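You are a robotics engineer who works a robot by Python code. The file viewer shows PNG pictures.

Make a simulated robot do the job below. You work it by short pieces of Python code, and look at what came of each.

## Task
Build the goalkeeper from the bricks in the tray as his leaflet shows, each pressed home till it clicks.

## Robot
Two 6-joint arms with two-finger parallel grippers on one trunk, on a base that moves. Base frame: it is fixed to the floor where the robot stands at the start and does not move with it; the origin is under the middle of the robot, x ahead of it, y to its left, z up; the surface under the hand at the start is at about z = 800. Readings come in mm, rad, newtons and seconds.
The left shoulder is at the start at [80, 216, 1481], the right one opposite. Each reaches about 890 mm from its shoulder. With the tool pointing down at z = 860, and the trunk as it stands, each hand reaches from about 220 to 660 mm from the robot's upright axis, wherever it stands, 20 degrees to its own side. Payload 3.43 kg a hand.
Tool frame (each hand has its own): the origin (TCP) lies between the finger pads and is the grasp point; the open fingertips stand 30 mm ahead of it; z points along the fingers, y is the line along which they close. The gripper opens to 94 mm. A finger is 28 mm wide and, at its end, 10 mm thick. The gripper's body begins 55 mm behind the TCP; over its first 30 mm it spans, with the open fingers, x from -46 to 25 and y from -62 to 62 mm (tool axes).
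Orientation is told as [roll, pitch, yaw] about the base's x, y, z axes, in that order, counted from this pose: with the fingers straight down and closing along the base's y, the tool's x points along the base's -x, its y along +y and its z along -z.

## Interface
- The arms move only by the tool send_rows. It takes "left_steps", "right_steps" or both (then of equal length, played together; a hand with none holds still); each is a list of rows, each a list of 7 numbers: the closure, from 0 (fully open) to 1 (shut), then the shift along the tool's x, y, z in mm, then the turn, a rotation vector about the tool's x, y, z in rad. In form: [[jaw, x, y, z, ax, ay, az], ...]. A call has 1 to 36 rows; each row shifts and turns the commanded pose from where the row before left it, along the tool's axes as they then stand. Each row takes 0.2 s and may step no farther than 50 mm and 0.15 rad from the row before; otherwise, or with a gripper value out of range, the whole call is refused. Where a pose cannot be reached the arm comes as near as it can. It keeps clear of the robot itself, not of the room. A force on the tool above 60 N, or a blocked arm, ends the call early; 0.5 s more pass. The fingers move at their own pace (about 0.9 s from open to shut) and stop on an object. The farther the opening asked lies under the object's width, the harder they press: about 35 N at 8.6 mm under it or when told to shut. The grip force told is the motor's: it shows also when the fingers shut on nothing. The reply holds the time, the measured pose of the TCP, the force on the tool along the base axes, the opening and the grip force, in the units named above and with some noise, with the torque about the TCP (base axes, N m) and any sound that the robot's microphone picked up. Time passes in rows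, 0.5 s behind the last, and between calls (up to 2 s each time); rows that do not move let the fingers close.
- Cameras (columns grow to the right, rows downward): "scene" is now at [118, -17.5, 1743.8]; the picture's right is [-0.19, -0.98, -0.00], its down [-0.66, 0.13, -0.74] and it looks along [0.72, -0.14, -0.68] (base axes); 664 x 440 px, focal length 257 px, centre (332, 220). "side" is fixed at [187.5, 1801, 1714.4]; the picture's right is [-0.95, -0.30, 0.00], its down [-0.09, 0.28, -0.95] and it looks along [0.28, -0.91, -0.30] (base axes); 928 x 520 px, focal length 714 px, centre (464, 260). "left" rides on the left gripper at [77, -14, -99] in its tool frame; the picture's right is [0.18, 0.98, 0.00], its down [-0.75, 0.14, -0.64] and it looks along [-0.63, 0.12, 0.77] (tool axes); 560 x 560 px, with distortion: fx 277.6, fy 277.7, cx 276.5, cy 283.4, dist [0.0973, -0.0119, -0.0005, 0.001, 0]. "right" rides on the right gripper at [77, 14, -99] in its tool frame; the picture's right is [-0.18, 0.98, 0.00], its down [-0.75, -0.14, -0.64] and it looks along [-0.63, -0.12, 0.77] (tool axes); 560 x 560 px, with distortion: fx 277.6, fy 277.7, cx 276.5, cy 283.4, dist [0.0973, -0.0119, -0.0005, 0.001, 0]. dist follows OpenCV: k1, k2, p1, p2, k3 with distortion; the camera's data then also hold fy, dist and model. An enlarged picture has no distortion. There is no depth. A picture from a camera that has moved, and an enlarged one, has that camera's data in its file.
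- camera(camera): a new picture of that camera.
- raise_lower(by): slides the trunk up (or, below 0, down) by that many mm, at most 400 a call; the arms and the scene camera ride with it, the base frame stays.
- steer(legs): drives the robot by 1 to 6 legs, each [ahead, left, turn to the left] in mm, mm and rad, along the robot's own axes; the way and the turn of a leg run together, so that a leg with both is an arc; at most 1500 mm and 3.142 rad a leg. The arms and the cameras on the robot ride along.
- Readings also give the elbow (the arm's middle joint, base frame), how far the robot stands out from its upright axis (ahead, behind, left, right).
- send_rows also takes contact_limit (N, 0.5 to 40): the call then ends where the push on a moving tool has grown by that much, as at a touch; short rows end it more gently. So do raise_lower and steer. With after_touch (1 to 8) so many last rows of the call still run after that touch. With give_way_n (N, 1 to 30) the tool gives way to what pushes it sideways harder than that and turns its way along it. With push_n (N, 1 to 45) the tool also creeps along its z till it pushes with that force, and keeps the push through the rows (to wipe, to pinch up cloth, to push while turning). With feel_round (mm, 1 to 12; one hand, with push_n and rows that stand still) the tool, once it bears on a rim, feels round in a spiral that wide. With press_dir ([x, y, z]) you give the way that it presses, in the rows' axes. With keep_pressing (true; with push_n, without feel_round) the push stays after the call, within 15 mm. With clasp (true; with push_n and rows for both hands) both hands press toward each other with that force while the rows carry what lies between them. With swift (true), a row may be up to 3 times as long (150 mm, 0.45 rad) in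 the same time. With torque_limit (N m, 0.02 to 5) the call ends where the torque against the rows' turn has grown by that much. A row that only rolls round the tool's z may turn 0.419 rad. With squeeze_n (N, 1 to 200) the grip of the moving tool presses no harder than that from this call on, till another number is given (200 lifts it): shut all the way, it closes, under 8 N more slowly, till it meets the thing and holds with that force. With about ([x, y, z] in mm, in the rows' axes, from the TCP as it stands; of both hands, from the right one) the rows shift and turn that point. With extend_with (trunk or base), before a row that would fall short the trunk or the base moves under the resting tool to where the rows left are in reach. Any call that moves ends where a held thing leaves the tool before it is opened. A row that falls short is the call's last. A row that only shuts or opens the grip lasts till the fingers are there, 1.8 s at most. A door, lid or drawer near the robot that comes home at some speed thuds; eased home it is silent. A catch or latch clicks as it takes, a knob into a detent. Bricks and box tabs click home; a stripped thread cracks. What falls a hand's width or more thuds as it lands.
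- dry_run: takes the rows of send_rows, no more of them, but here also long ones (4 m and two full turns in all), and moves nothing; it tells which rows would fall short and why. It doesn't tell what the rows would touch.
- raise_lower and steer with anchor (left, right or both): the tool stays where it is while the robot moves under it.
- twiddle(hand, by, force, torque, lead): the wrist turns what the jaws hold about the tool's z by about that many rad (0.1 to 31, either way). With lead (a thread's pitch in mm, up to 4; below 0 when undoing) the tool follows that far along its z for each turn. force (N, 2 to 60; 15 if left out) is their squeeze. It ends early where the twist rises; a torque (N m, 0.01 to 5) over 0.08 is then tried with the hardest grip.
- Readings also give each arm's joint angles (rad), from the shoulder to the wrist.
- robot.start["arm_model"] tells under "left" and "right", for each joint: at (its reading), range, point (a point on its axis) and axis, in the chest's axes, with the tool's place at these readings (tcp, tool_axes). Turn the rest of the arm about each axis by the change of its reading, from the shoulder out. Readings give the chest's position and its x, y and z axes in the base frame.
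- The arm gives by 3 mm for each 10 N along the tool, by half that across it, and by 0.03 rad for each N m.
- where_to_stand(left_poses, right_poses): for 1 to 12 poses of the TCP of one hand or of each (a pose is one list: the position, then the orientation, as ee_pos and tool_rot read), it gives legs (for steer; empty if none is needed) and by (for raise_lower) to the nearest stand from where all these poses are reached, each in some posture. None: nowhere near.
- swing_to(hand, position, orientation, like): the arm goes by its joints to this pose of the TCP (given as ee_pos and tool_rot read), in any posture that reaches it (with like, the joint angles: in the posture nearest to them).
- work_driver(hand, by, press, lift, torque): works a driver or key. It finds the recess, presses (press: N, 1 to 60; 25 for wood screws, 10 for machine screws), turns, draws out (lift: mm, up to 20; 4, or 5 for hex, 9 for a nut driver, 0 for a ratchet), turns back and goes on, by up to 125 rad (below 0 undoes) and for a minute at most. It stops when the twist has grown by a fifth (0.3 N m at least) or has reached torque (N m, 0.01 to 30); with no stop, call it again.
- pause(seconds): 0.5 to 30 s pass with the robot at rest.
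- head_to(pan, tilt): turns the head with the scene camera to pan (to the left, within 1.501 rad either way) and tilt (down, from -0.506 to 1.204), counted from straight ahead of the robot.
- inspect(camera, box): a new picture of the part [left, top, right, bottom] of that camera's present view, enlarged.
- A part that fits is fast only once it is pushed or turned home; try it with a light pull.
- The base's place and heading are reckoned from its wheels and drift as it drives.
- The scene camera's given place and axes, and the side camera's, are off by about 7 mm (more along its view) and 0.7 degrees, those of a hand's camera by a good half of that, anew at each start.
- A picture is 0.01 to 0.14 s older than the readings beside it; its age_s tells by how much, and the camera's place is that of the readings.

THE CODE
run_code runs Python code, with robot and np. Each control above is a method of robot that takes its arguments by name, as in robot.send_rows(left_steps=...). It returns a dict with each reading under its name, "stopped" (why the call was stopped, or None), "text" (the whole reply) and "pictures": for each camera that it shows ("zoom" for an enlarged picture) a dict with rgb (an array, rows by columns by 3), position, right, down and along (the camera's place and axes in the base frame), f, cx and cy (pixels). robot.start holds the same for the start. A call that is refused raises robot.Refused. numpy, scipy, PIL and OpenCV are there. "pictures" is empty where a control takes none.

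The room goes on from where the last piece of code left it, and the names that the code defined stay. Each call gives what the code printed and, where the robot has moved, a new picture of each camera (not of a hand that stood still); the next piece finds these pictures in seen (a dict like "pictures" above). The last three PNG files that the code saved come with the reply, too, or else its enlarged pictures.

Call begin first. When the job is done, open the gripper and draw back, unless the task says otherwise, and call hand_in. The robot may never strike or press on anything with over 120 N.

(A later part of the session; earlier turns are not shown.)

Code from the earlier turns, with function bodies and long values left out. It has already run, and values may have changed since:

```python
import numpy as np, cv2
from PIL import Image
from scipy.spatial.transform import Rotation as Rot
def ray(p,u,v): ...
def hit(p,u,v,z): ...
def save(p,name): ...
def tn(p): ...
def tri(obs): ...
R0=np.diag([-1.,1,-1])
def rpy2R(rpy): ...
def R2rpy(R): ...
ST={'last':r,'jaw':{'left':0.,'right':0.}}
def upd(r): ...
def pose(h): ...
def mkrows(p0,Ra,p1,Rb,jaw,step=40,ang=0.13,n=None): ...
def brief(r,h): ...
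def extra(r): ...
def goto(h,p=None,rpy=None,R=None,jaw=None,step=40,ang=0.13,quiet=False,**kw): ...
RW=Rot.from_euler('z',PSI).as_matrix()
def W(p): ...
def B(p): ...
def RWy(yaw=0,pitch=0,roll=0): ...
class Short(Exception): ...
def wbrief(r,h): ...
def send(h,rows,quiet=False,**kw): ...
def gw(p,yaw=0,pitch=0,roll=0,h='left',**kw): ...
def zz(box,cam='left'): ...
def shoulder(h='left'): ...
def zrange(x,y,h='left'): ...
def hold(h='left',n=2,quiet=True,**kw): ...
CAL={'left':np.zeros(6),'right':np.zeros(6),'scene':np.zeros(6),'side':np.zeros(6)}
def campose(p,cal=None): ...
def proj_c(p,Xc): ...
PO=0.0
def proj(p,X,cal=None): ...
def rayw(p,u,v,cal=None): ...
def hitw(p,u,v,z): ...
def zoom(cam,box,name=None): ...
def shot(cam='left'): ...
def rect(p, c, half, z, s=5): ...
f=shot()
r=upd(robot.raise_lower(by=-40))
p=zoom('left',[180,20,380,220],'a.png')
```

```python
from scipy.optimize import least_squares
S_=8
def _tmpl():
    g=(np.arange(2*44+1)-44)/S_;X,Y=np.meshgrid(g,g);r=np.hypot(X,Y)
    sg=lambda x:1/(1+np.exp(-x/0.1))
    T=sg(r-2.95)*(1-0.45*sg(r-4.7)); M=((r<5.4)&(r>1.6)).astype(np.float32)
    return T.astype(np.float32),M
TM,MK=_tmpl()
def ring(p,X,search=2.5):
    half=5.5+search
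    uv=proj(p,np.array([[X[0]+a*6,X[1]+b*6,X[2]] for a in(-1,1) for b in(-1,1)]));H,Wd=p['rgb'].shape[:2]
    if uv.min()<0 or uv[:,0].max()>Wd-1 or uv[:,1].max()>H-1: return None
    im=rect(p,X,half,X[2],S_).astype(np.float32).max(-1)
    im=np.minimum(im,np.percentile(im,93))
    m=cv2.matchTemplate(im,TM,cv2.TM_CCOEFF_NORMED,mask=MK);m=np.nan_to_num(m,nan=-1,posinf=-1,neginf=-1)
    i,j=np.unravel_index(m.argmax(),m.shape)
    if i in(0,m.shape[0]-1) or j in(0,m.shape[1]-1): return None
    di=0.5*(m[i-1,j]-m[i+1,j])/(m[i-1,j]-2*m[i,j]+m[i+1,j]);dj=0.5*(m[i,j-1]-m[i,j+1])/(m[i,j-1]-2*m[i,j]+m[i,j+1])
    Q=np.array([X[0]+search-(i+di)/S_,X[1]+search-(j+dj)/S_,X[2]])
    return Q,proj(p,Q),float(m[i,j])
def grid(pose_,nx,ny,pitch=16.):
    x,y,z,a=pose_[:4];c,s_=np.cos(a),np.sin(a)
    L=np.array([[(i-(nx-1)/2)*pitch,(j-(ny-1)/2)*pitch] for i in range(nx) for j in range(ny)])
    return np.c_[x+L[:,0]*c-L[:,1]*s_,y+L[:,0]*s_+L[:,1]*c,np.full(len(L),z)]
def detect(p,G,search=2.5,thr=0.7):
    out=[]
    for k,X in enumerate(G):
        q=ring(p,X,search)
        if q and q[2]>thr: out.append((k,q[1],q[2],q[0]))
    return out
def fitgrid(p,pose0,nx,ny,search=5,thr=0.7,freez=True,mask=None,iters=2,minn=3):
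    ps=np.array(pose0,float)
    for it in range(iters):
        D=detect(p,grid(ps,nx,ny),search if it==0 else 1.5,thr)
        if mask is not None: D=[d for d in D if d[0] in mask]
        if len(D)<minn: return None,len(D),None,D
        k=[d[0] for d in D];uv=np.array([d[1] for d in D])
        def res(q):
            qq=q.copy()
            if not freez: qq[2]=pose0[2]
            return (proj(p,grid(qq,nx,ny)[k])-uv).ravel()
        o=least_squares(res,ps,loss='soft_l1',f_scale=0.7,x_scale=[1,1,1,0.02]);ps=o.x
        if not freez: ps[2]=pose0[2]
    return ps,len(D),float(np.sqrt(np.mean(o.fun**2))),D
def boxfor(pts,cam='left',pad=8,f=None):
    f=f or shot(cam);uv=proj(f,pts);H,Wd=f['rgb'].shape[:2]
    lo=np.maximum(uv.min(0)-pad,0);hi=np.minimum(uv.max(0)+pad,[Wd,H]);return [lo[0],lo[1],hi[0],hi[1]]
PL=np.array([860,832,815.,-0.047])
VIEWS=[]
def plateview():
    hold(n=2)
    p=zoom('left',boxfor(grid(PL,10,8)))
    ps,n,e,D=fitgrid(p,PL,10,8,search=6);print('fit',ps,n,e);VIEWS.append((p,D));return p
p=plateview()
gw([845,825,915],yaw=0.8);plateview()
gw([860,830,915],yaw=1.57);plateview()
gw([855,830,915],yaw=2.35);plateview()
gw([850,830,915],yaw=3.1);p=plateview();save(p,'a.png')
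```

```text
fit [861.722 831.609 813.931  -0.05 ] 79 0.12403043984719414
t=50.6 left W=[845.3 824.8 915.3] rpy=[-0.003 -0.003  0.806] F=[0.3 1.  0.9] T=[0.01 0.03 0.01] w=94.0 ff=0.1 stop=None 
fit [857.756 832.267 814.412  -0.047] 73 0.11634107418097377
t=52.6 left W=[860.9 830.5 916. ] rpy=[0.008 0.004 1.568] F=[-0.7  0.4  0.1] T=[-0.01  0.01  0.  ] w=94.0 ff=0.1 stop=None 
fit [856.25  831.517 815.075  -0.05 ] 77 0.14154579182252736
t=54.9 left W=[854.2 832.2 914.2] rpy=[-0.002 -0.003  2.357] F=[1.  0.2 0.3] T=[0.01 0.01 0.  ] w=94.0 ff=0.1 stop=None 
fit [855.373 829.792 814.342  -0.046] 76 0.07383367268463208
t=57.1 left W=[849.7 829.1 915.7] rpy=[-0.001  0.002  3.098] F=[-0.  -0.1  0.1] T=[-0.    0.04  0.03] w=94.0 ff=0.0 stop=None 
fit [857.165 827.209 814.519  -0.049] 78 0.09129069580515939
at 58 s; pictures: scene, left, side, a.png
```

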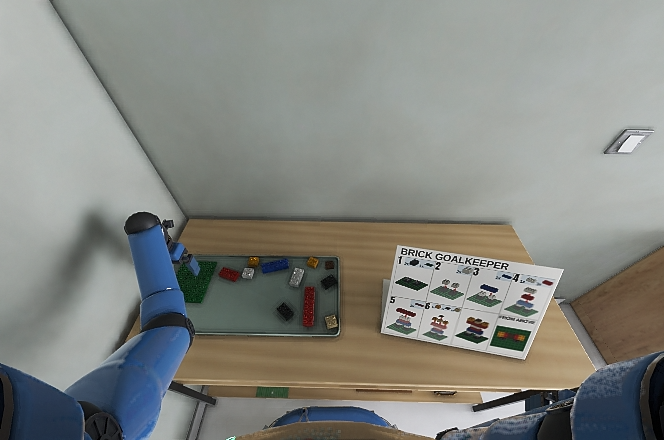

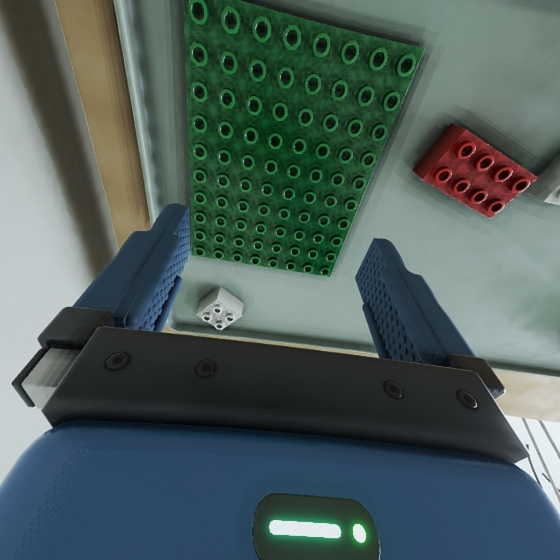

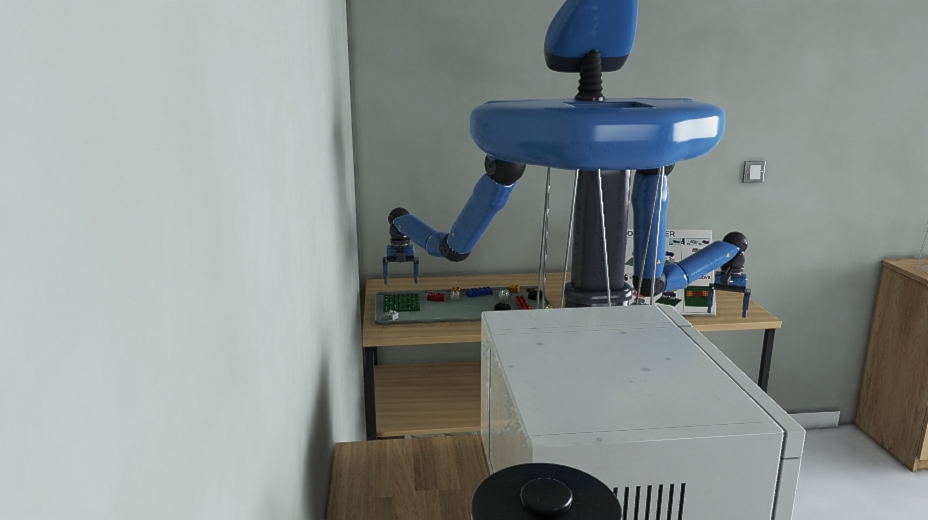

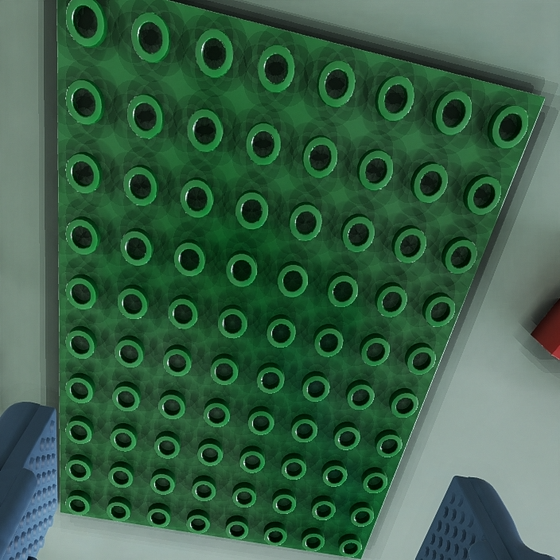

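```python
gw([820,820,915],yaw=3.1,pitch=0.3,quiet=True);plateview()   # pitch is about the hand's own y
gw([835,810,915],yaw=1.57,pitch=-0.25,quiet=True);plateview()
gw([830,800,915],yaw=1.57,roll=-0.3,quiet=True);plateview()
gw([820,820,905],yaw=0,pitch=-0.35,quiet=True);plateview()
gw([840,825,970],yaw=0,quiet=True);plateview()
gw([830,830,880],yaw=0,quiet=True);plateview()
gw([800,830,930],yaw=0,quiet=True);plateview()
def bundle(VIEWS):
    n=len(VIEWS)
    def res(q,show=False):
        cal=q[:6];pl=q[6:10];pitch=q[10];out=[]
        for i,(p,D) in enumerate(VIEWS):
            e=q[11+6*i:17+6*i];C,Rc=campose(p,cal)
            tcp=W(p['rd']['left_ee_pos']);dR=Rot.from_rotvec(e[3:]).as_matrix()
            C=tcp+dR@(C-tcp)+e[:3];Rc=dR@Rc
            G=grid(pl,10,8,pitch)[[d[0] for d in D]]
            out.append(((proj_c(p,(G-C)@Rc)-np.array([d[1] for d in D]))/0.15).ravel())
            out.append(e/np.array([.4,.4,.4,.0015,.0015,.0015]))
        out.append(cal/np.array([4,4,4,.01,.01,.01]));out.append([(pitch-16)/0.2])
        return np.concatenate(out)
    q0=np.r_[np.zeros(6),PL,16,np.zeros(6*n)]
    o=least_squares(res,q0,x_scale='jac')
    cov=np.linalg.inv(o.jac.T@o.jac);print('rms',np.sqrt(np.mean(o.fun**2)))
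    print('cal',o.x[:6].round(4).tolist(),'sd',np.sqrt(np.diag(cov))[:6].round(4).tolist());print('plate',o.x[6:11],np.sqrt(np.diag(cov))[6:11])
    print(o.x[11:].reshape(-1,6)*[1,1,1,1000,1000,1000]);return o.x
q=bundle(VIEWS)
```

```text
fit [856.101 827.567 814.362  -0.049] 75 0.07895598727904839
fit [855.115 831.764 814.609  -0.049] 77 0.10398913492533092
fit [857.184 832.022 814.348  -0.05 ] 79 0.16619324179773884
fit [861.137 831.106 815.257  -0.049] 69 0.0715344329984509
fit [861.562 831.647 813.46   -0.047] 79 0.08107238532405546
fit [860.838 831.474 815.237  -0.048] 77 0.14438687427533403
fit [861.466 831.527 813.867  -0.05 ] 79 0.11002918126065467
rms 0.4137204452068735
cal [-0.9267, -1.8952, -0.6551, -0.0005, -0.004, 0.0007] sd [0.259, 0.5102, 0.9567, 0.0005, 0.0016, 0.0018]
plate [858.431 829.283 815.998  -0.051  15.826] [0.161 0.141 0.775 0.002 0.069]
[[-0.995 -0.028  0.523 -0.352 -0.917  0.816]
 [ 0.748  0.178 -0.044  1.256 -0.808 -1.452]
 [-0.03  -0.165 -0.604  2.205 -0.171  0.808]
 [ 0.039 -0.363  0.134 -0.504  0.909 -2.021]
 [-0.986  0.049 -0.055 -0.163  0.461  0.118]
 [ 0.492 -0.293 -0.586  0.027 -0.831  0.239]
 [ 1.411  0.101  0.413  0.378 -0.003  0.495]
 [-0.567 -0.06  -0.652 -0.376 -1.063  0.544]
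 [ 0.107  0.358  0.232  0.217  1.445  1.3  ]
 [-0.515  0.096  0.502  0.017  1.325 -1.166]
 [ 0.279  0.05  -0.363 -0.59   0.703 -0.566]
 [ 0.016  0.076  0.499  0.007  1.166  0.893]]
at 72 s; pictures: scene, left, side, 109_zoom.png, 113_zoom.png, 117_zoom.png
```

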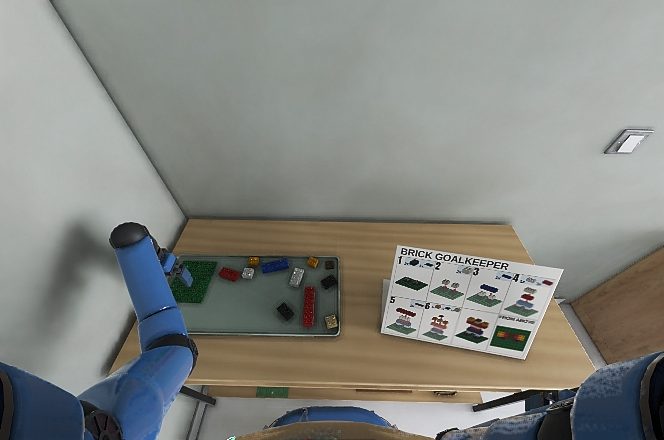

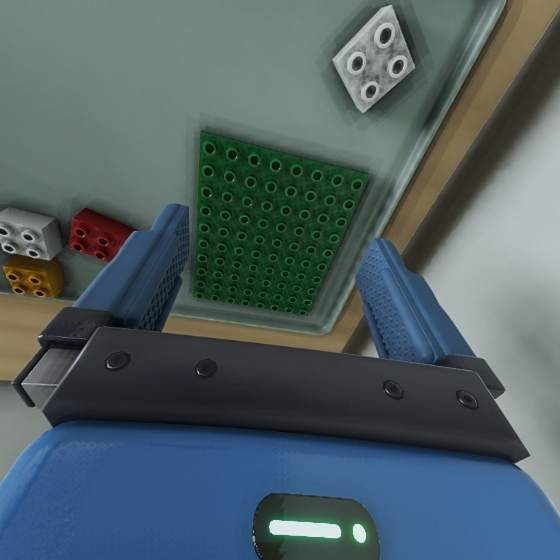

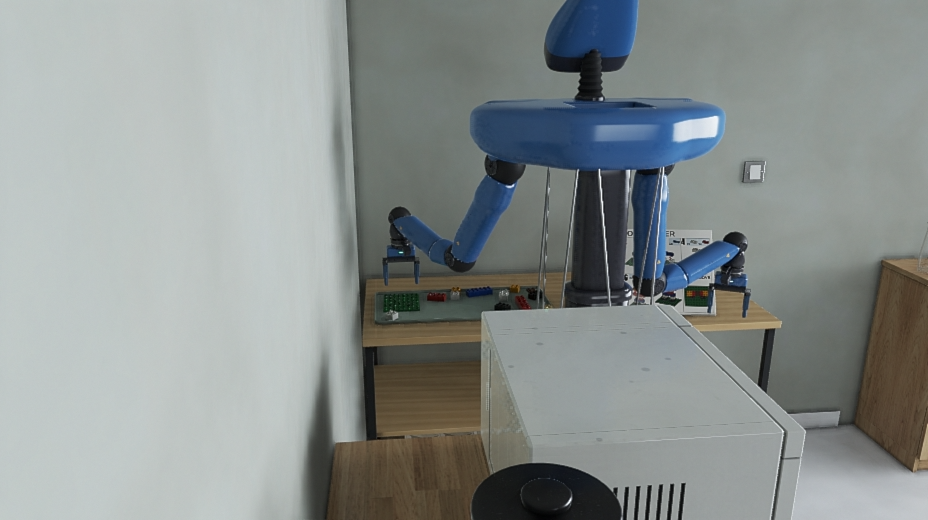

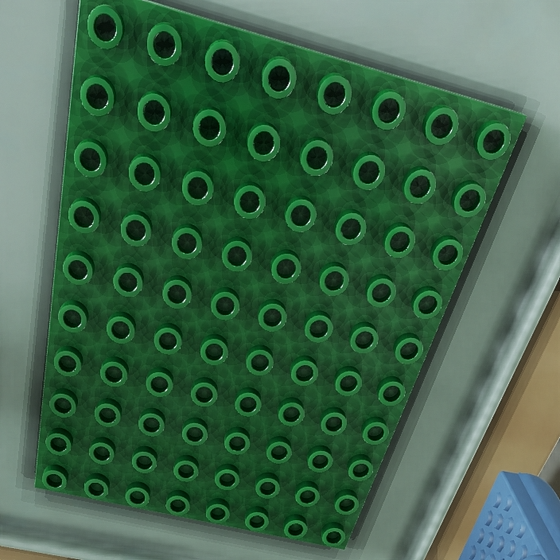

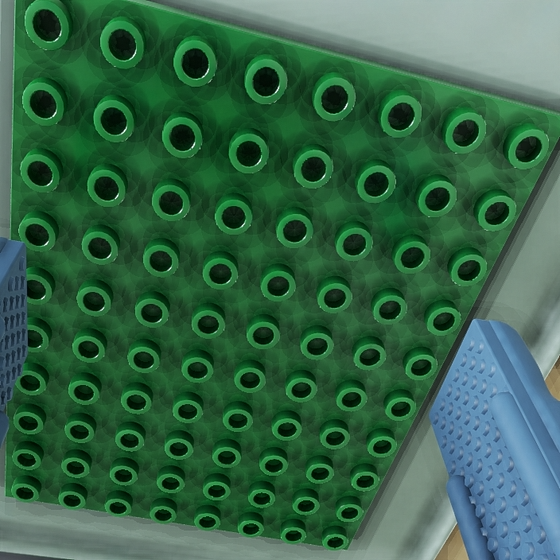

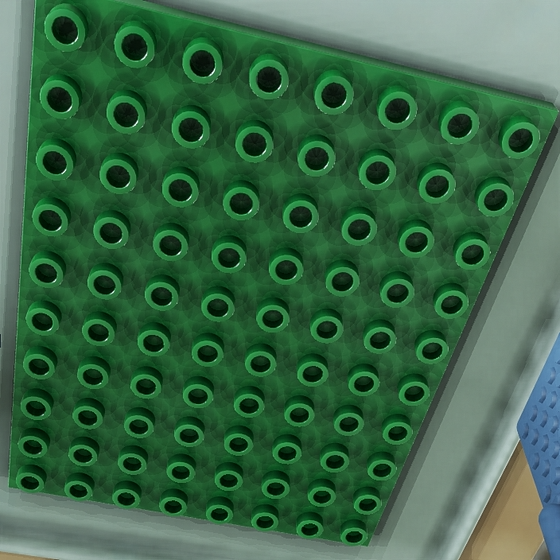

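```python
CAL['left']=q[:6].copy();PL=np.array([858.4,829.3,814.5,-0.051])
gw([850,860,930],yaw=0,quiet=True);plateview()
gw([850,680,930],yaw=0,quiet=True);plateview()
s1=shot()
gw([920,680,935],yaw=0,quiet=True);hold();s2=shot()
gw([900,540,945],yaw=0,quiet=True);hold();s3=shot()
gw([900,400,945],yaw=0,quiet=True);hold();s4=shot()
gw([780,430,915],yaw=0,quiet=True);hold();s5=shot()
Image.fromarray(np.hstack([rect(s2,(900,670),(90,110),826,3),rect(s3,(900,520),(90,110),826,3)])).save('a.png')
Image.fromarray(np.hstack([rect(s4,(880,410),(110,110),826,3),rect(s5,(770,430),(110,110),826,3)])).save('b.png')
sc=zoom('scene',[150,240,350,345],'c.png')
```

```text
fit [859.654 829.394 813.24   -0.05 ] 72 0.06260647946341573
fit [859.153 829.719 814.276  -0.052] 59 0.09671738365902224
at 82 s; pictures: scene, left, side, a.png, b.png, c.png
```

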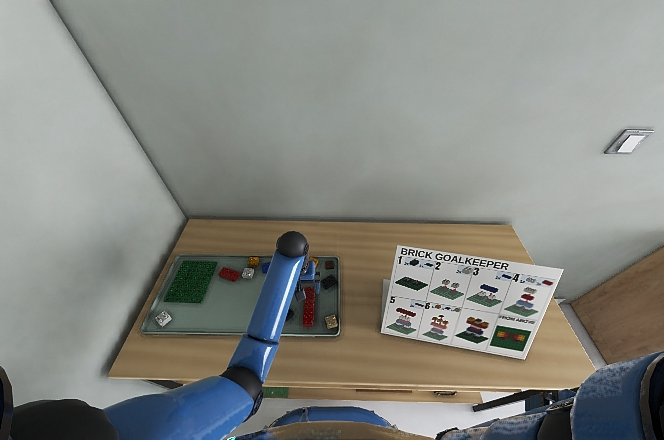

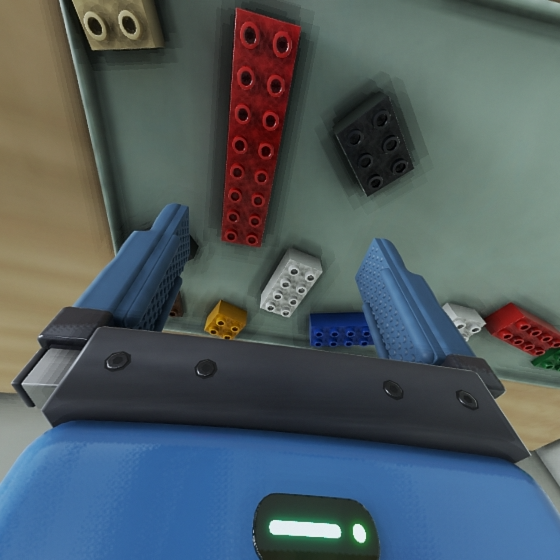

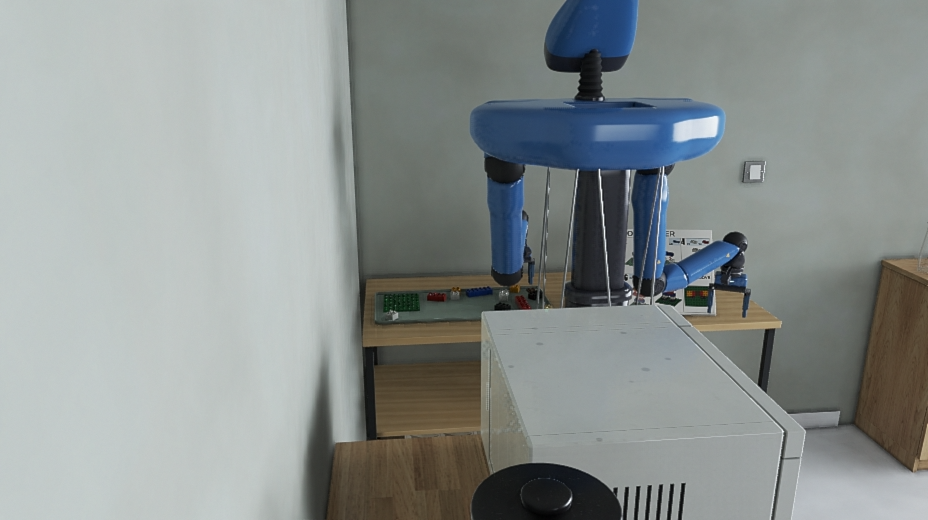

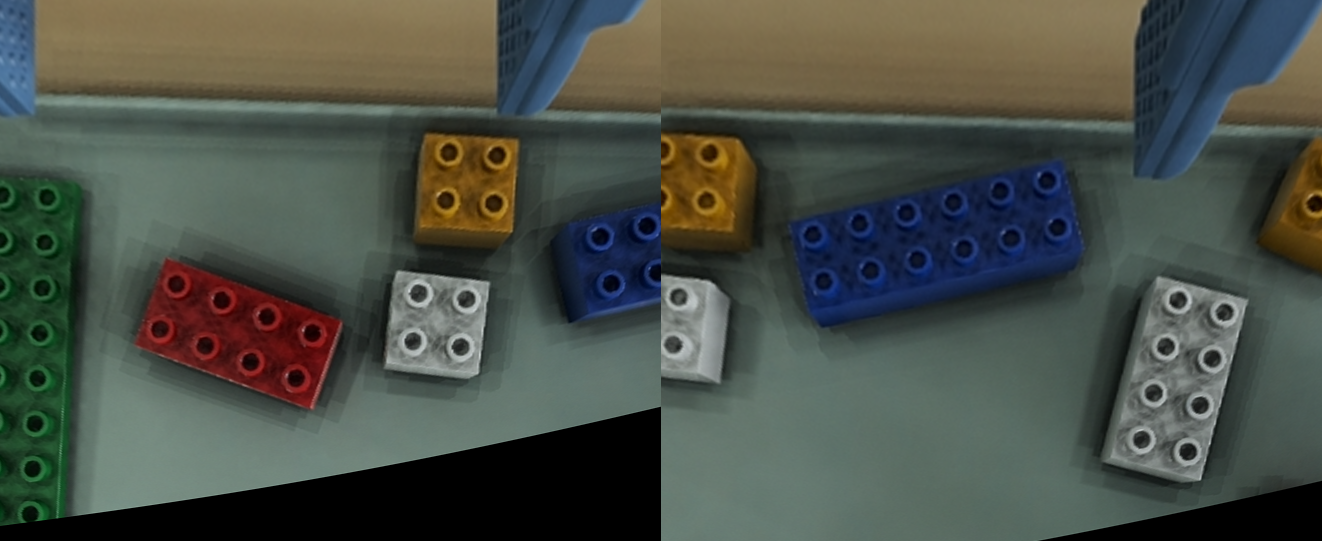

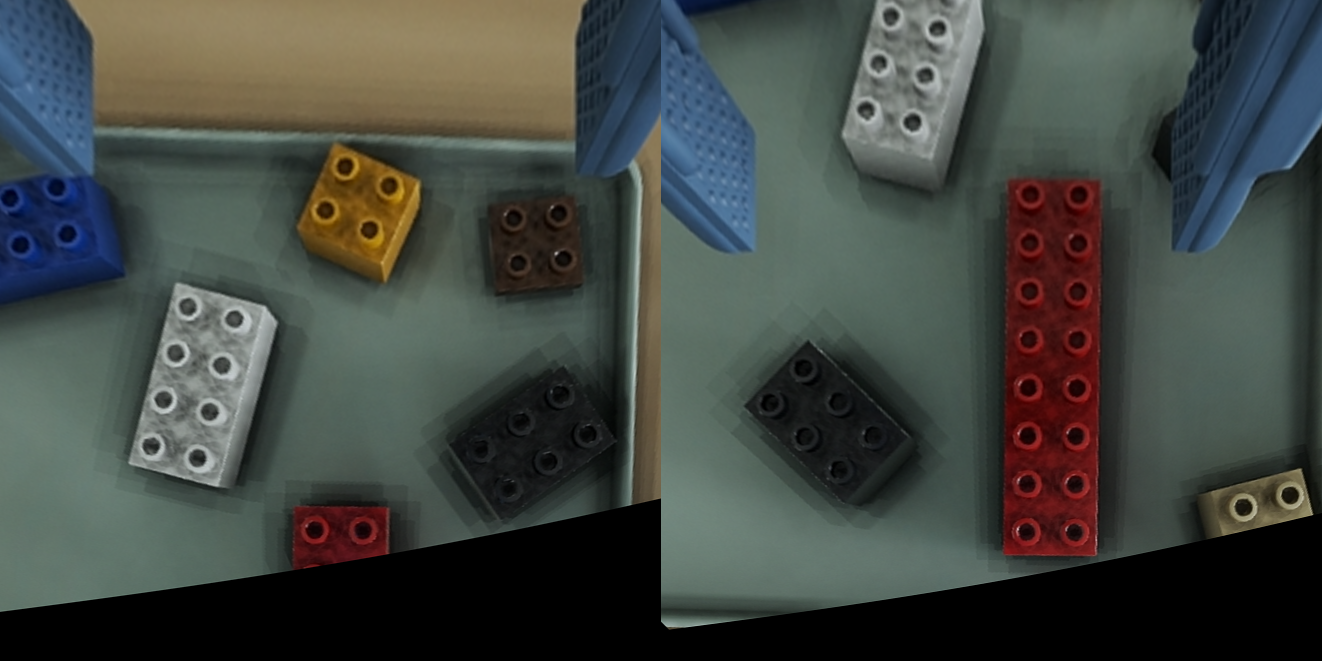

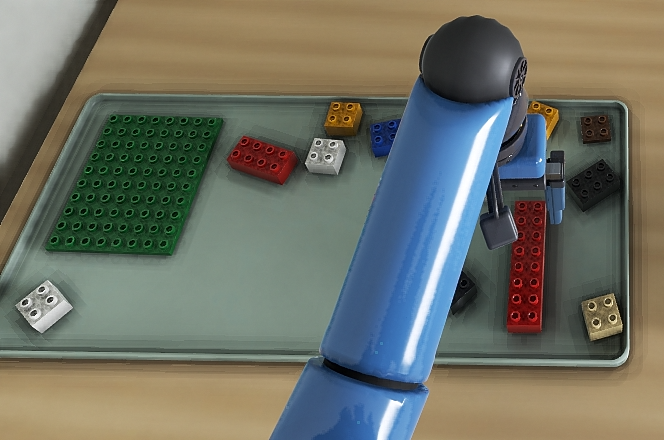

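```python
BR={ # x,y,ztop of studs,angle of long axis, nx, ny
'red4':[879.7,701.3,827,1.23,4,2],'whiteA':[883.3,633.3,827,-0.11,2,2],'orangeA':[930.7,623,827,-0.05,2,2],
'blue':[912.7,538.7,827,-1.344,6,2],'white4':[864.7,456,827,-0.26,4,2],'orangeB':[924,401,827,-0.43,2,2],
'brown':[917,338,814,0.1,2,2],'blackB':[843,342,827,-0.97,3,2],'blackA':[740,486.3,827,0.815,3,2],
'red8':[759,409.3,827,-0.013,8,2],'tan':[703,335,827,0.24,2,2],'whiteB':[718,880,827,0.7,2,2]}
for k,pp in dict(red4=s2,whiteA=s2,orangeA=s2,blue=s3,white4=s3,orangeB=s4,brown=s4,blackB=s4,blackA=s5,red8=s5).items():
    b=BR[k];ps,n,e,D=fitgrid(pp,b[:4],b[4],b[5],search=5,thr=0.55);print(k,ps,n,e)
    if ps is not None: b[0],b[1],b[3]=ps[0],ps[1],ps[3]
gw([780,640,900],yaw=0,jaw=0.66,quiet=True)
gw([780,640,845],yaw=0)
r=send('left',[[0.66,0,0,1,0,0,0]]*20,contact_limit=2.5)
r=hold(n=3,quiet=False)
ft=zoom('left',[190,170,370,350],'a.png')
sdz=zoom('side',[370,260,520,335],'b.png')
gw([780,640,880],yaw=0)
```

```text
red4 [879.548 701.173 827.196   1.223] 8 0.034017902947510496
whiteA [883.169 633.708 827.238  -0.118] 4 0.03413646387243087
orangeA [930.259 623.183 827.469  -0.063] 4 0.042528632292164296
blue [912.877 538.571 826.732  -1.344] 12 0.051455602033417196
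white4 [864.724 456.245 826.624  -0.257] 8 0.05286687830362677
orangeB [923.371 400.83  827.607  -0.418] 4 0.02547465333865564
brown [915.386 338.38  814.818   0.098] 4 0.05521537508818185
blackB [842.641 342.467 829.581  -0.973] 5 0.15452740637694384
blackA [740.21  486.226 827.544   0.803] 6 0.09825968441356735
red8 [758.61  409.486 827.005  -0.011] 16 0.09087554002552767
t=84.5 left W=[779.7 639.9 845.2] rpy=[-0.002 -0.003 -0.006] F=[-0.1  0.6 -0.8] T=[0.01 0.02 0.  ] w=32.1 ff=0.1 stop=None 
t=87.9 left W=[779.6 637.7 833.7] rpy=[-0.002 -0.004 -0.006] F=[-0.2  0.4  1. ] T=[ 0.02  0.04 -0.02] w=32.1 ff=0.2 stop=stopped in row 14 (left hand): the force on the tool changed by as much as was asked; the commanded pose now lies on the row's line, as far along as the tool got ["stopped in row 14 (left hand): the force on the tool changed by as much as was asked; the commanded pose now lies on the row's line, as far along as the tool got"]
t=88.5 left W=[779.6 637.8 833.7] rpy=[-0.002 -0.004 -0.006] F=[0.6 0.4 0.2] T=[0.03 0.02 0.  ] w=32.1 ff=0.0 stop=None 
t=89.4 left W=[782.5 640.6 880.4] rpy=[ 0.004  0.002 -0.001] F=[-1.  -0.1 -0.3] T=[0.02 0.01 0.01] w=32.1 ff=0.1 stop=None
at 89 s; pictures: scene, left, side, a.png, b.png
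```

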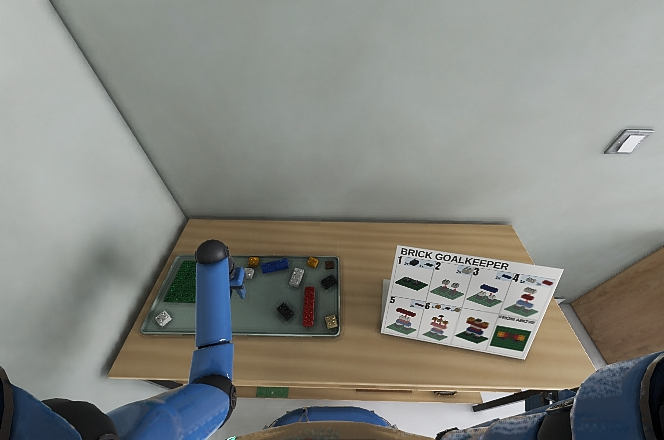

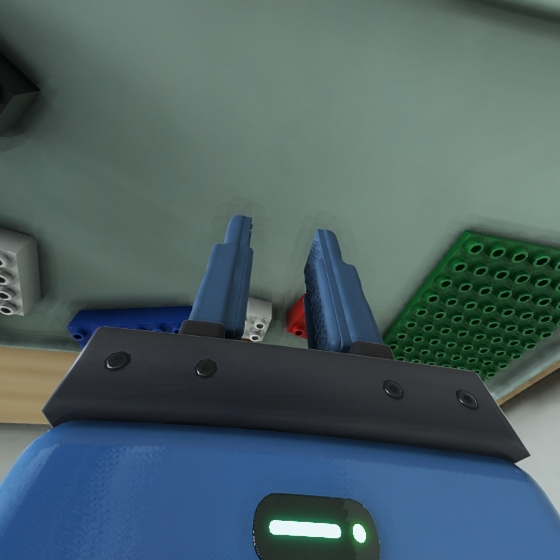

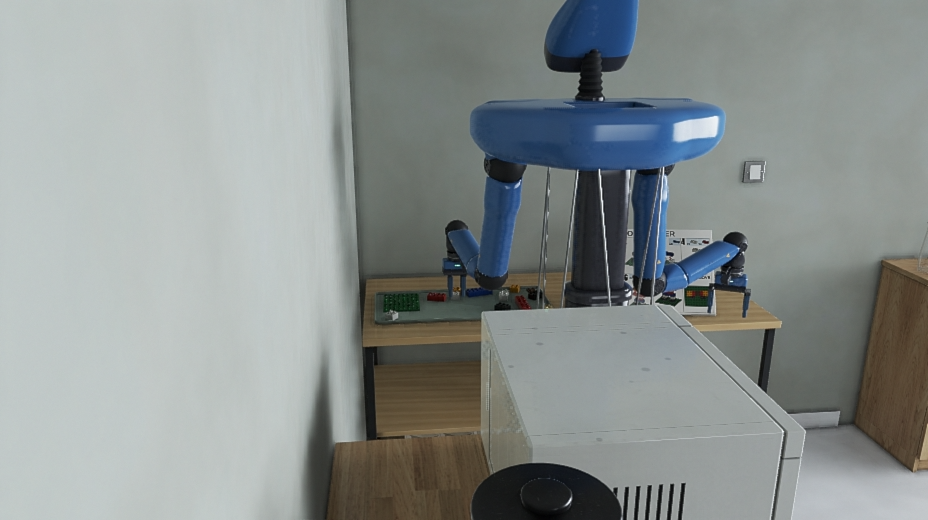

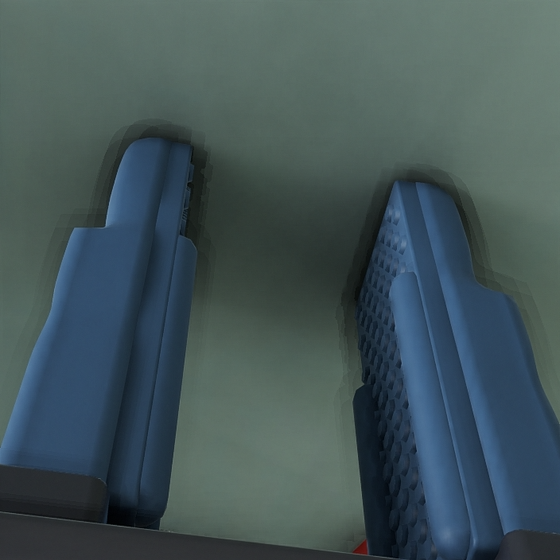

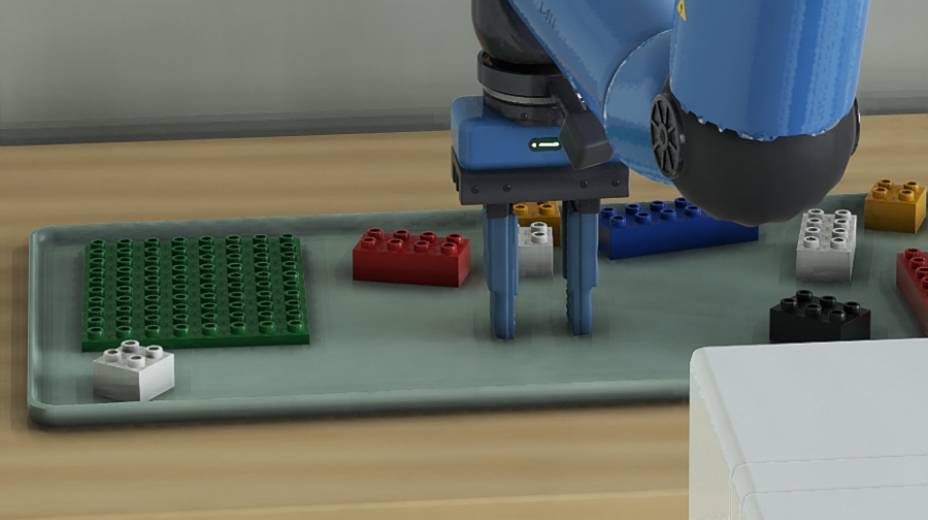

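```python
def plate_cam(p=None,show=False):
    if p is None: p=zoom('left',boxfor(grid(PL,10,8)))
    ps,n,e,D=fitgrid(p,PL,10,8,search=4)
    return ps,n,e
def stepw(d,rv=(0,0,0),n=1,h='left',quiet=True,tail=0,**kw):
    p0,R=pose(h);row=[ST['jaw'][h],*map(float,R.T@B(d)/n),*map(float,R.T@B(rv)/n)]
    return send(h,[row]*n+[[ST['jaw'][h],0,0,0,0,0,0]]*tail,quiet=quiet,**kw)
gw([830,830,885],yaw=0,jaw=0.0);hold()
cum=np.zeros(3);p00=W(ST['last']['left_ee_pos'])
for d in [(0,0,0),(1,0,0),(1,0,0),(1,0,0),(-1,0,0),(-1,0,0),(0,1,0),(0,1,0),(0,1,0),(0,-1,0),(0,-1,0),(0,-.5,0),(0,0,-2),(0,0,-2),(0,0,-2),(0,0,-5),(0,0,-5),(0,0,0),(0,0,5),(0,0,5)]:
    r=stepw(d,tail=1);cum+=d
    ps,n,e=plate_cam()
    R=rpy2R(r['left_tool_rot']); eul=Rot.from_matrix(RW.T@R@R0).as_euler('xyz')
    print(cum,'meas-cmd',(W(r['left_ee_pos'])-p00-cum).round(1),'rpy',eul,'plate',ps.round(3),r['left_joint angles'])
```

```text
t=90.9 left W=[828.5 832.  885.5] rpy=[-0.002  0.004 -0.001] F=[ 0.1  0.1 -0.3] T=[-0.02  0.01  0.01] w=94.0 ff=0.0 stop=None 
[0. 0. 0.] meas-cmd [ 0.1 -0.1  0.2] rpy [ 0.001  0.004 -0.002] plate [858.789 829.2   813.236  -0.052] [0.557, 0.496, 0.0, 1.225, -0.003, -1.723, -0.548]
[1. 0. 0.] meas-cmd [ 0.3 -0.8  0.6] rpy [ 0.001  0.002 -0.002] plate [859.151 829.194 812.994  -0.051] [0.557, 0.499, 0.0, 1.22, -0.003, -1.721, -0.548]
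[2. 0. 0.] meas-cmd [-0.3 -2.1  0.9] rpy [ 0.001  0.004 -0.002] plate [859.23  828.775 812.966  -0.05 ] [0.553, 0.499, 0.0, 1.223, -0.003, -1.723, -0.546]
[3. 0. 0.] meas-cmd [-0.1 -2.5  0.3] rpy [ 0.001  0.004 -0.002] plate [860.201 830.278 813.652  -0.052] [0.553, 0.503, 0.0, 1.215, -0.003, -1.719, -0.545]
[2. 0. 0.] meas-cmd [ 0.5 -2.5  0.4] rpy [ 0.001  0.004 -0.002] plate [859.566 829.432 814.309  -0.051] [0.553, 0.501, 0.0, 1.218, -0.003, -1.719, -0.545]
[1. 0. 0.] meas-cmd [-0.5 -1.9  1.1] rpy [ 0.001  0.004 -0.002] plate [858.214 830.168 814.614  -0.051] [0.555, 0.497, 0.0, 1.223, -0.003, -1.724, -0.546]
[1. 1. 0.] meas-cmd [ 0.3 -2.1  0.3] rpy [ 0.001  0.004 -0.001] plate [860.202 829.342 813.425  -0.051] [0.557, 0.499, 0.0, 1.22, -0.003, -1.721, -0.548]
[1. 2. 0.] meas-cmd [-0.1 -2.   0.9] rpy [ 0.001  0.004 -0.001] plate [860.009 828.825 814.105  -0.052] [0.559, 0.499, 0.0, 1.22, -0.003, -1.721, -0.55]
[1. 3. 0.] meas-cmd [-0.6 -1.3 -0.8] rpy [ 0.001  0.004 -0.001] plate [859.676 829.887 813.283  -0.05 ] [0.56, 0.503, 0.0, 1.215, -0.003, -1.717, -0.552]
[1. 2. 0.] meas-cmd [-0.5 -1.8 -0.7] rpy [ 0.001  0.004 -0.002] plate [859.838 828.965 812.851  -0.051] [0.559, 0.501, 0.0, 1.216, -0.003, -1.717, -0.55]
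[1. 1. 0.] meas-cmd [ 0.5 -3.3  0.1] rpy [ 0.001  0.004 -0.002] plate [859.065 829.336 814.803  -0.052] [0.557, 0.499, 0.0, 1.22, -0.003, -1.721, -0.548]
[1.  0.5 0. ] meas-cmd [ 0.3 -3.3  0. ] rpy [ 0.001  0.004 -0.002] plate [858.935 829.078 814.137  -0.053] [0.555, 0.497, 0.0, 1.223, -0.003, -1.723, -0.546]
[ 1.   0.5 -2. ] meas-cmd [-0.  -2.8  1.1] rpy [ 0.001  0.004 -0.002] plate [859.147 829.793 813.529  -0.052] [0.555, 0.499, 0.0, 1.218, -0.003, -1.717, -0.546]
[ 1.   0.5 -4. ] meas-cmd [ 1.  -2.8  0.5] rpy [ 0.001  0.004 -0.002] plate [860.038 830.293 815.04   -0.052] [0.555, 0.499, 0.0, 1.208, -0.003, -1.71, -0.546]
[ 1.   0.5 -6. ] meas-cmd [ 1.  -2.4  0.5] rpy [ 0.001  0.004 -0.002] plate [858.395 829.745 813.588  -0.051] [0.555, 0.499, 0.0, 1.204, -0.003, -1.705, -0.546]
[  1.    0.5 -11. ] meas-cmd [-0.9 -3.7  0.8] rpy [ 0.001  0.004 -0.002] plate [858.874 829.545 813.847  -0.053] [0.553, 0.496, 0.0, 1.194, -0.003, -1.691, -0.545]
[  1.    0.5 -16. ] meas-cmd [ 0.6 -4.9 -1.2] rpy [ 0.001  0.004 -0.002] plate [859.507 828.395 813.346  -0.051] [0.553, 0.496, 0.0, 1.175, -0.003, -1.672, -0.545]
[  1.    0.5 -16. ] meas-cmd [ 0.7 -5.  -1. ] rpy [ 0.001  0.004 -0.002] plate [859.496 828.457 813.434  -0.051] [0.553, 0.496, 0.0, 1.175, -0.003, -1.672, -0.545]
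[  1.    0.5 -11. ] meas-cmd [ 0.5 -2.9 -0.1] rpy [ 0.003  0.002 -0.002] plate [859.658 828.337 812.845  -0.053] [0.553, 0.496, 0.0, 1.19, -0.003, -1.686, -0.545]
[ 1.   0.5 -6. ] meas-cmd [ 0.1 -4.1 -0.2] rpy [ 0.001  0.004 -0.001] plate [859.685 829.78  814.105  -0.051] [0.553, 0.497, 0.0, 1.204, -0.003, -1.702, -0.545]
at 103 s; pictures: scene, left, side, 205_zoom.png, 208_zoom.png, 211_zoom.png
```

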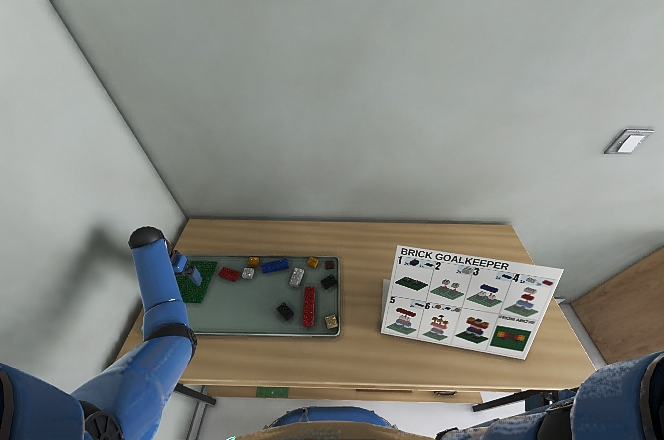

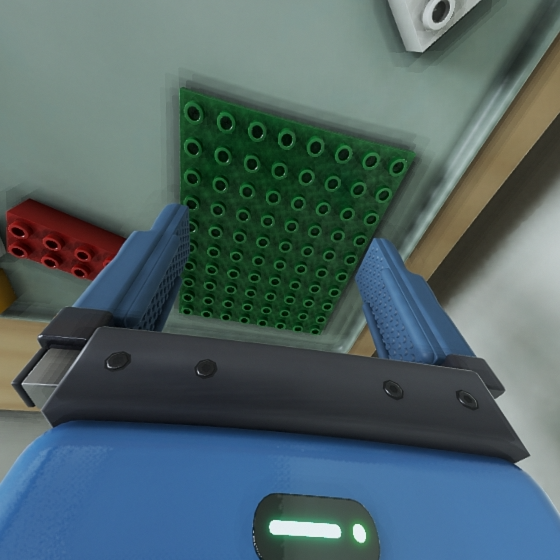

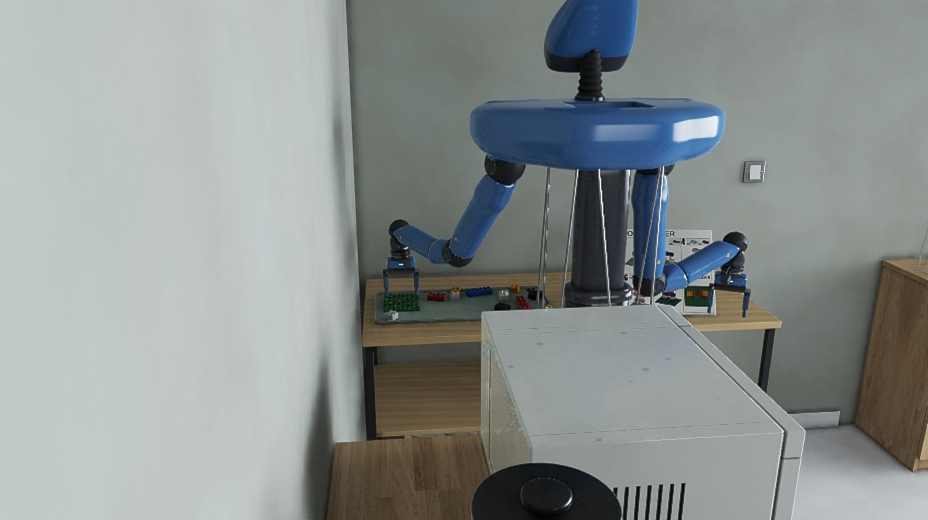

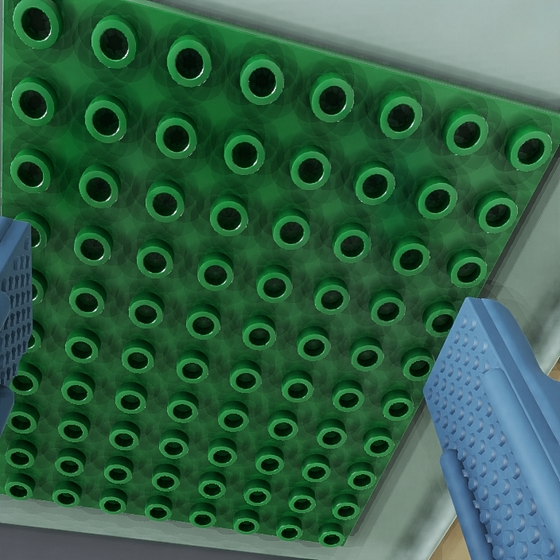

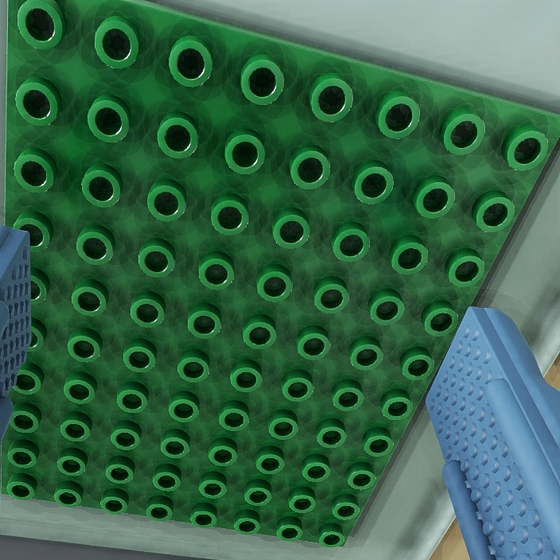

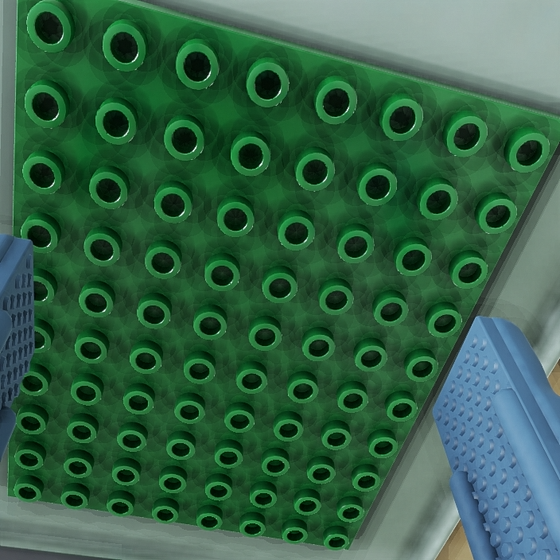

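```python
PL=np.array([859.3,829.3,814.0,-0.051])
# camera in tool frame (calibrated), averaged over views
Ts=[];Rs=[]
for p,D in VIEWS:
    C,Rc=campose(p);tcp=W(p['rd']['left_ee_pos']);Rt=RW.T@rpy2R(p['rd']['left_tool_rot'])
    Ts.append(Rt.T@(C-tcp));Rs.append(Rt.T@Rc)
CT=np.mean(Ts,0);RCT=Rot.from_matrix(np.array(Rs)).mean().as_matrix();print(CT,np.std(Ts,0))
def tool_reading(r=None):
    r=r or ST['last'];return W(r['left_ee_pos']),RW.T@rpy2R(r['left_tool_rot'])
def pnp_tool(obs,t0,Rt0,prior=None):
    # obs: list of (picture, world points, pixels) -> true tool pose
    def res(q):
        Rt=Rot.from_rotvec(q[3:]).as_matrix()@Rt0;C=t0+q[:3]+Rt@CT;Rc=Rt@RCT
        o=[((proj_c(p,(G-C)@Rc)-uv)/0.2).ravel() for p,G,uv in obs]
        o.append(q/np.array(prior if prior is not None else [5,5,5,.003,.003,.003]))
        return np.concatenate(o)
    o=least_squares(res,np.zeros(6),loss='soft_l1',f_scale=2,x_scale=[1,1,1,.005,.005,.005]);q=o.x
    return t0+q[:3],Rot.from_rotvec(q[3:]).as_matrix()@Rt0,0.2*float(np.sqrt(np.mean(o.fun**2)))
def eul(Rt): return Rot.from_matrix(Rt@R0).as_euler('xyz')
def truepose():
    p=zoom('left',boxfor(grid(PL,10,8)));G=grid(PL,10,8);D=detect(p,G,3.5)
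    t0,Rt0=tool_reading();return pnp_tool([(p,G[[d[0] for d in D]],np.array([d[1] for d in D]))],t0,Rt0)
def rep(tag):
    t,Rt,e=truepose();r=ST['last']
    print(tag,r['t'],'true',t.round(2),eul(Rt).round(4),'read',W(r['left_ee_pos']).round(1),'chest',W(r['chest position']).round(1),r['chest axes'][2],r['robot x, y, heading'],r['left_joint angles'][:2])
for i in range(6):
    upd(robot.pause(seconds=0.5));rep('rest')
for i in range(3):
    hold(n=1);rep('hold')
for d in [(0,0,-2)]*4+[(0,0,2)]*4:
    stepw(d);rep(str(d))
    upd(robot.pause(seconds=1.0));rep('   later')
```

```text
[ 78.817 -15.779 -98.968] [0.802 1.044 0.699]
rest 103.5 true [829.18 828.89 878.77] [ 0.002  0.004 -0.   ] read [829.2 828.8 879.1] chest [ 298.9  342.1 1380.6] [0.0001, -0.0002, 1.0] [435.3, -131.2, -1.168] [0.553, 0.497]
rest 104.0 true [829.2  828.9  878.83] [ 0.002  0.003 -0.   ] read [829.2 828.8 879.1] chest [ 298.8  342.1 1380.6] [0.0001, -0.0002, 1.0] [435.3, -131.2, -1.168] [0.553, 0.497]
rest 104.5 true [829.16 828.86 878.81] [ 0.002  0.003 -0.   ] read [829.2 828.8 879.1] chest [ 298.8  342.1 1380.6] [0.0001, -0.0001, 1.0] [435.3, -131.2, -1.168] [0.553, 0.497]
rest 105.0 true [829.15 828.86 878.8 ] [ 0.002  0.003 -0.   ] read [829.2 828.8 879.1] chest [ 298.8  342.1 1380.6] [0.0001, -0.0001, 1.0] [435.3, -131.2, -1.168] [0.553, 0.497]
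rest 105.6 true [829.15 828.87 878.8 ] [ 0.002  0.003 -0.   ] read [829.2 828.8 879.1] chest [ 298.8  342.1 1380.6] [0.0001, -0.0001, 1.0] [435.3, -131.2, -1.168] [0.553, 0.497]
rest 106.1 true [829.15 828.87 878.8 ] [ 0.002  0.003 -0.   ] read [829.2 828.8 879.1] chest [ 298.8  342.1 1380.6] [0.0001, -0.0001, 1.0] [435.3, -131.2, -1.168] [0.553, 0.497]
hold 106.3 true [829.16 828.87 878.81] [ 0.002  0.003 -0.   ] read [829.2 828.8 879.1] chest [ 298.8  342.1 1380.6] [0.0001, -0.0001, 1.0] [435.3, -131.2, -1.168] [0.553, 0.497]
hold 106.6 true [829.15 828.87 878.8 ] [ 0.002  0.003 -0.   ] read [829.2 828.8 879.1] chest [ 298.8  342.1 1380.6] [0.0001, -0.0001, 1.0] [435.3, -131.2, -1.168] [0.553, 0.497]
hold 106.9 true [829.15 828.87 878.8 ] [ 0.002  0.003 -0.   ] read [829.2 828.8 879.1] chest [ 298.8  342.1 1380.6] [0.0001, -0.0001, 1.0] [435.3, -131.2, -1.168] [0.553, 0.497]
(0, 0, -2) 107.4 true [828.21 828.78 877.37] [ 0.002  0.004 -0.   ] read [828.5 828.5 878.1] chest [ 298.8  342.1 1380.6] [0.0001, -0.0002, 1.0] [435.3, -131.2, -1.168] [0.553, 0.494]
   later 108.4 true [828.3  828.88 877.53] [ 0.002  0.003 -0.   ] read [828.7 828.7 878.3] chest [ 298.8  342.1 1380.6] [0.0001, -0.0001, 1.0] [435.3, -131.2, -1.168] [0.553, 0.494]
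(0, 0, -2) 109.0 true [828.68 829.59 875.41] [ 0.002  0.003 -0.   ] read [829.1 829.9 875.1] chest [ 298.8  342.1 1380.6] [0.0001, -0.0001, 1.0] [435.3, -131.2, -1.168] [0.555, 0.496]
   later 110.0 true [828.5  829.35 875.28] [ 0.002  0.004 -0.   ] read [829.  829.6 875. ] chest [ 298.8  342.1 1380.6] [0.0001, -0.0001, 1.0] [435.3, -131.2, -1.168] [0.555, 0.496]
(0, 0, -2) 110.7 true [828.96 830.27 873.23] [ 0.002  0.003 -0.   ] read [829.8 830.1 871.9] chest [ 298.8  342.1 1380.6] [0.0001, -0.0001, 1.0] [435.3, -131.2, -1.168] [0.555, 0.499]
   later 111.7 true [828.91 829.93 873.01] [ 0.002  0.003 -0.   ] read [829.7 829.9 871.9] chest [ 298.8  342.1 1380.6] [0.0001, -0.0001, 1.0] [435.3, -131.2, -1.168] [0.555, 0.497]
(0, 0, -2) 112.1 true [828.   829.86 871.6 ] [ 0.002  0.004 -0.   ] read [828.4 829.7 870.1] chest [ 298.8  342.  1380.6] [0.0001, -0.0002, 1.0] [435.3, -131.2, -1.168] [0.555, 0.496]
   later 113.1 true [828.04 829.97 871.69] [ 0.002  0.003 -0.   ] read [828.4 829.8 870.3] chest [ 298.8  342.1 1380.6] [0.0001, -0.0001, 1.0] [435.3, -131.2, -1.168] [0.555, 0.496]
(0, 0, 2) 113.7 true [828.21 829.98 873.57] [ 0.003  0.003 -0.   ] read [829.3 829.8 874.6] chest [ 298.8  342.1 1380.6] [0.0001, -0.0001, 1.0] [435.3, -131.2, -1.168] [0.555, 0.496]
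   later 114.7 true [828.36 830.03 873.78] [ 0.003  0.003 -0.   ] read [829.5 829.9 874.8] chest [ 298.8  342.1 1380.6] [0.0001, -0.0001, 1.0] [435.3, -131.2, -1.168] [0.555, 0.496]
(0, 0, 2) 115.3 true [828.37 829.92 875.54] [ 0.002  0.004 -0.   ] read [827.9 831.1 875.2] chest [ 298.8  342.1 1380.6] [0.0001, -0.0001, 1.0] [435.3, -131.2, -1.168] [0.555, 0.497]
   later 116.3 true [828.51 829.97 875.76] [ 0.002  0.003 -0.   ] read [828.1 831.2 875.3] chest [ 298.8  342.1 1380.6] [0.0001, -0.0001, 1.0] [435.3, -131.2, -1.168] [0.555, 0.497]
(0, 0, 2) 116.8 true [828.56 829.9  877.43] [ 0.002  0.004 -0.   ] read [829.3 829.5 876.6] chest [ 298.8  342.1 1380.6] [0.0001, -0.0001, 1.0] [435.3, -131.2, -1.168] [0.555, 0.497]
   later 117.8 true [828.66 829.97 877.46] [ 0.002  0.003 -0.   ] read [829.4 829.6 876.7] chest [ 298.8  342.1 1380.6] [0.0001, -0.0001, 1.0] [435.3, -131.2, -1.168] [0.555, 0.497]
(0, 0, 2) 118.3 true [828.88 830.99 879.28] [ 0.002  0.003 -0.   ] read [829.4 831.4 878.6] chest [ 298.8  342.1 1380.6] [0.0001, -0.0002, 1.0] [435.3, -131.2, -1.168] [0.557, 0.499]
   later 119.3 true [828.8  830.97 879.17] [ 0.002  0.003 -0.   ] read [829.3 831.5 878.5] chest [ 298.8  342.1 1380.6] [0.0001, -0.0001, 1.0] [435.3, -131.2, -1.168] [0.557, 0.499]
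at 119 s; pictures: scene, side, 281_zoom.png, 284_zoom.png, 287_zoom.png
```

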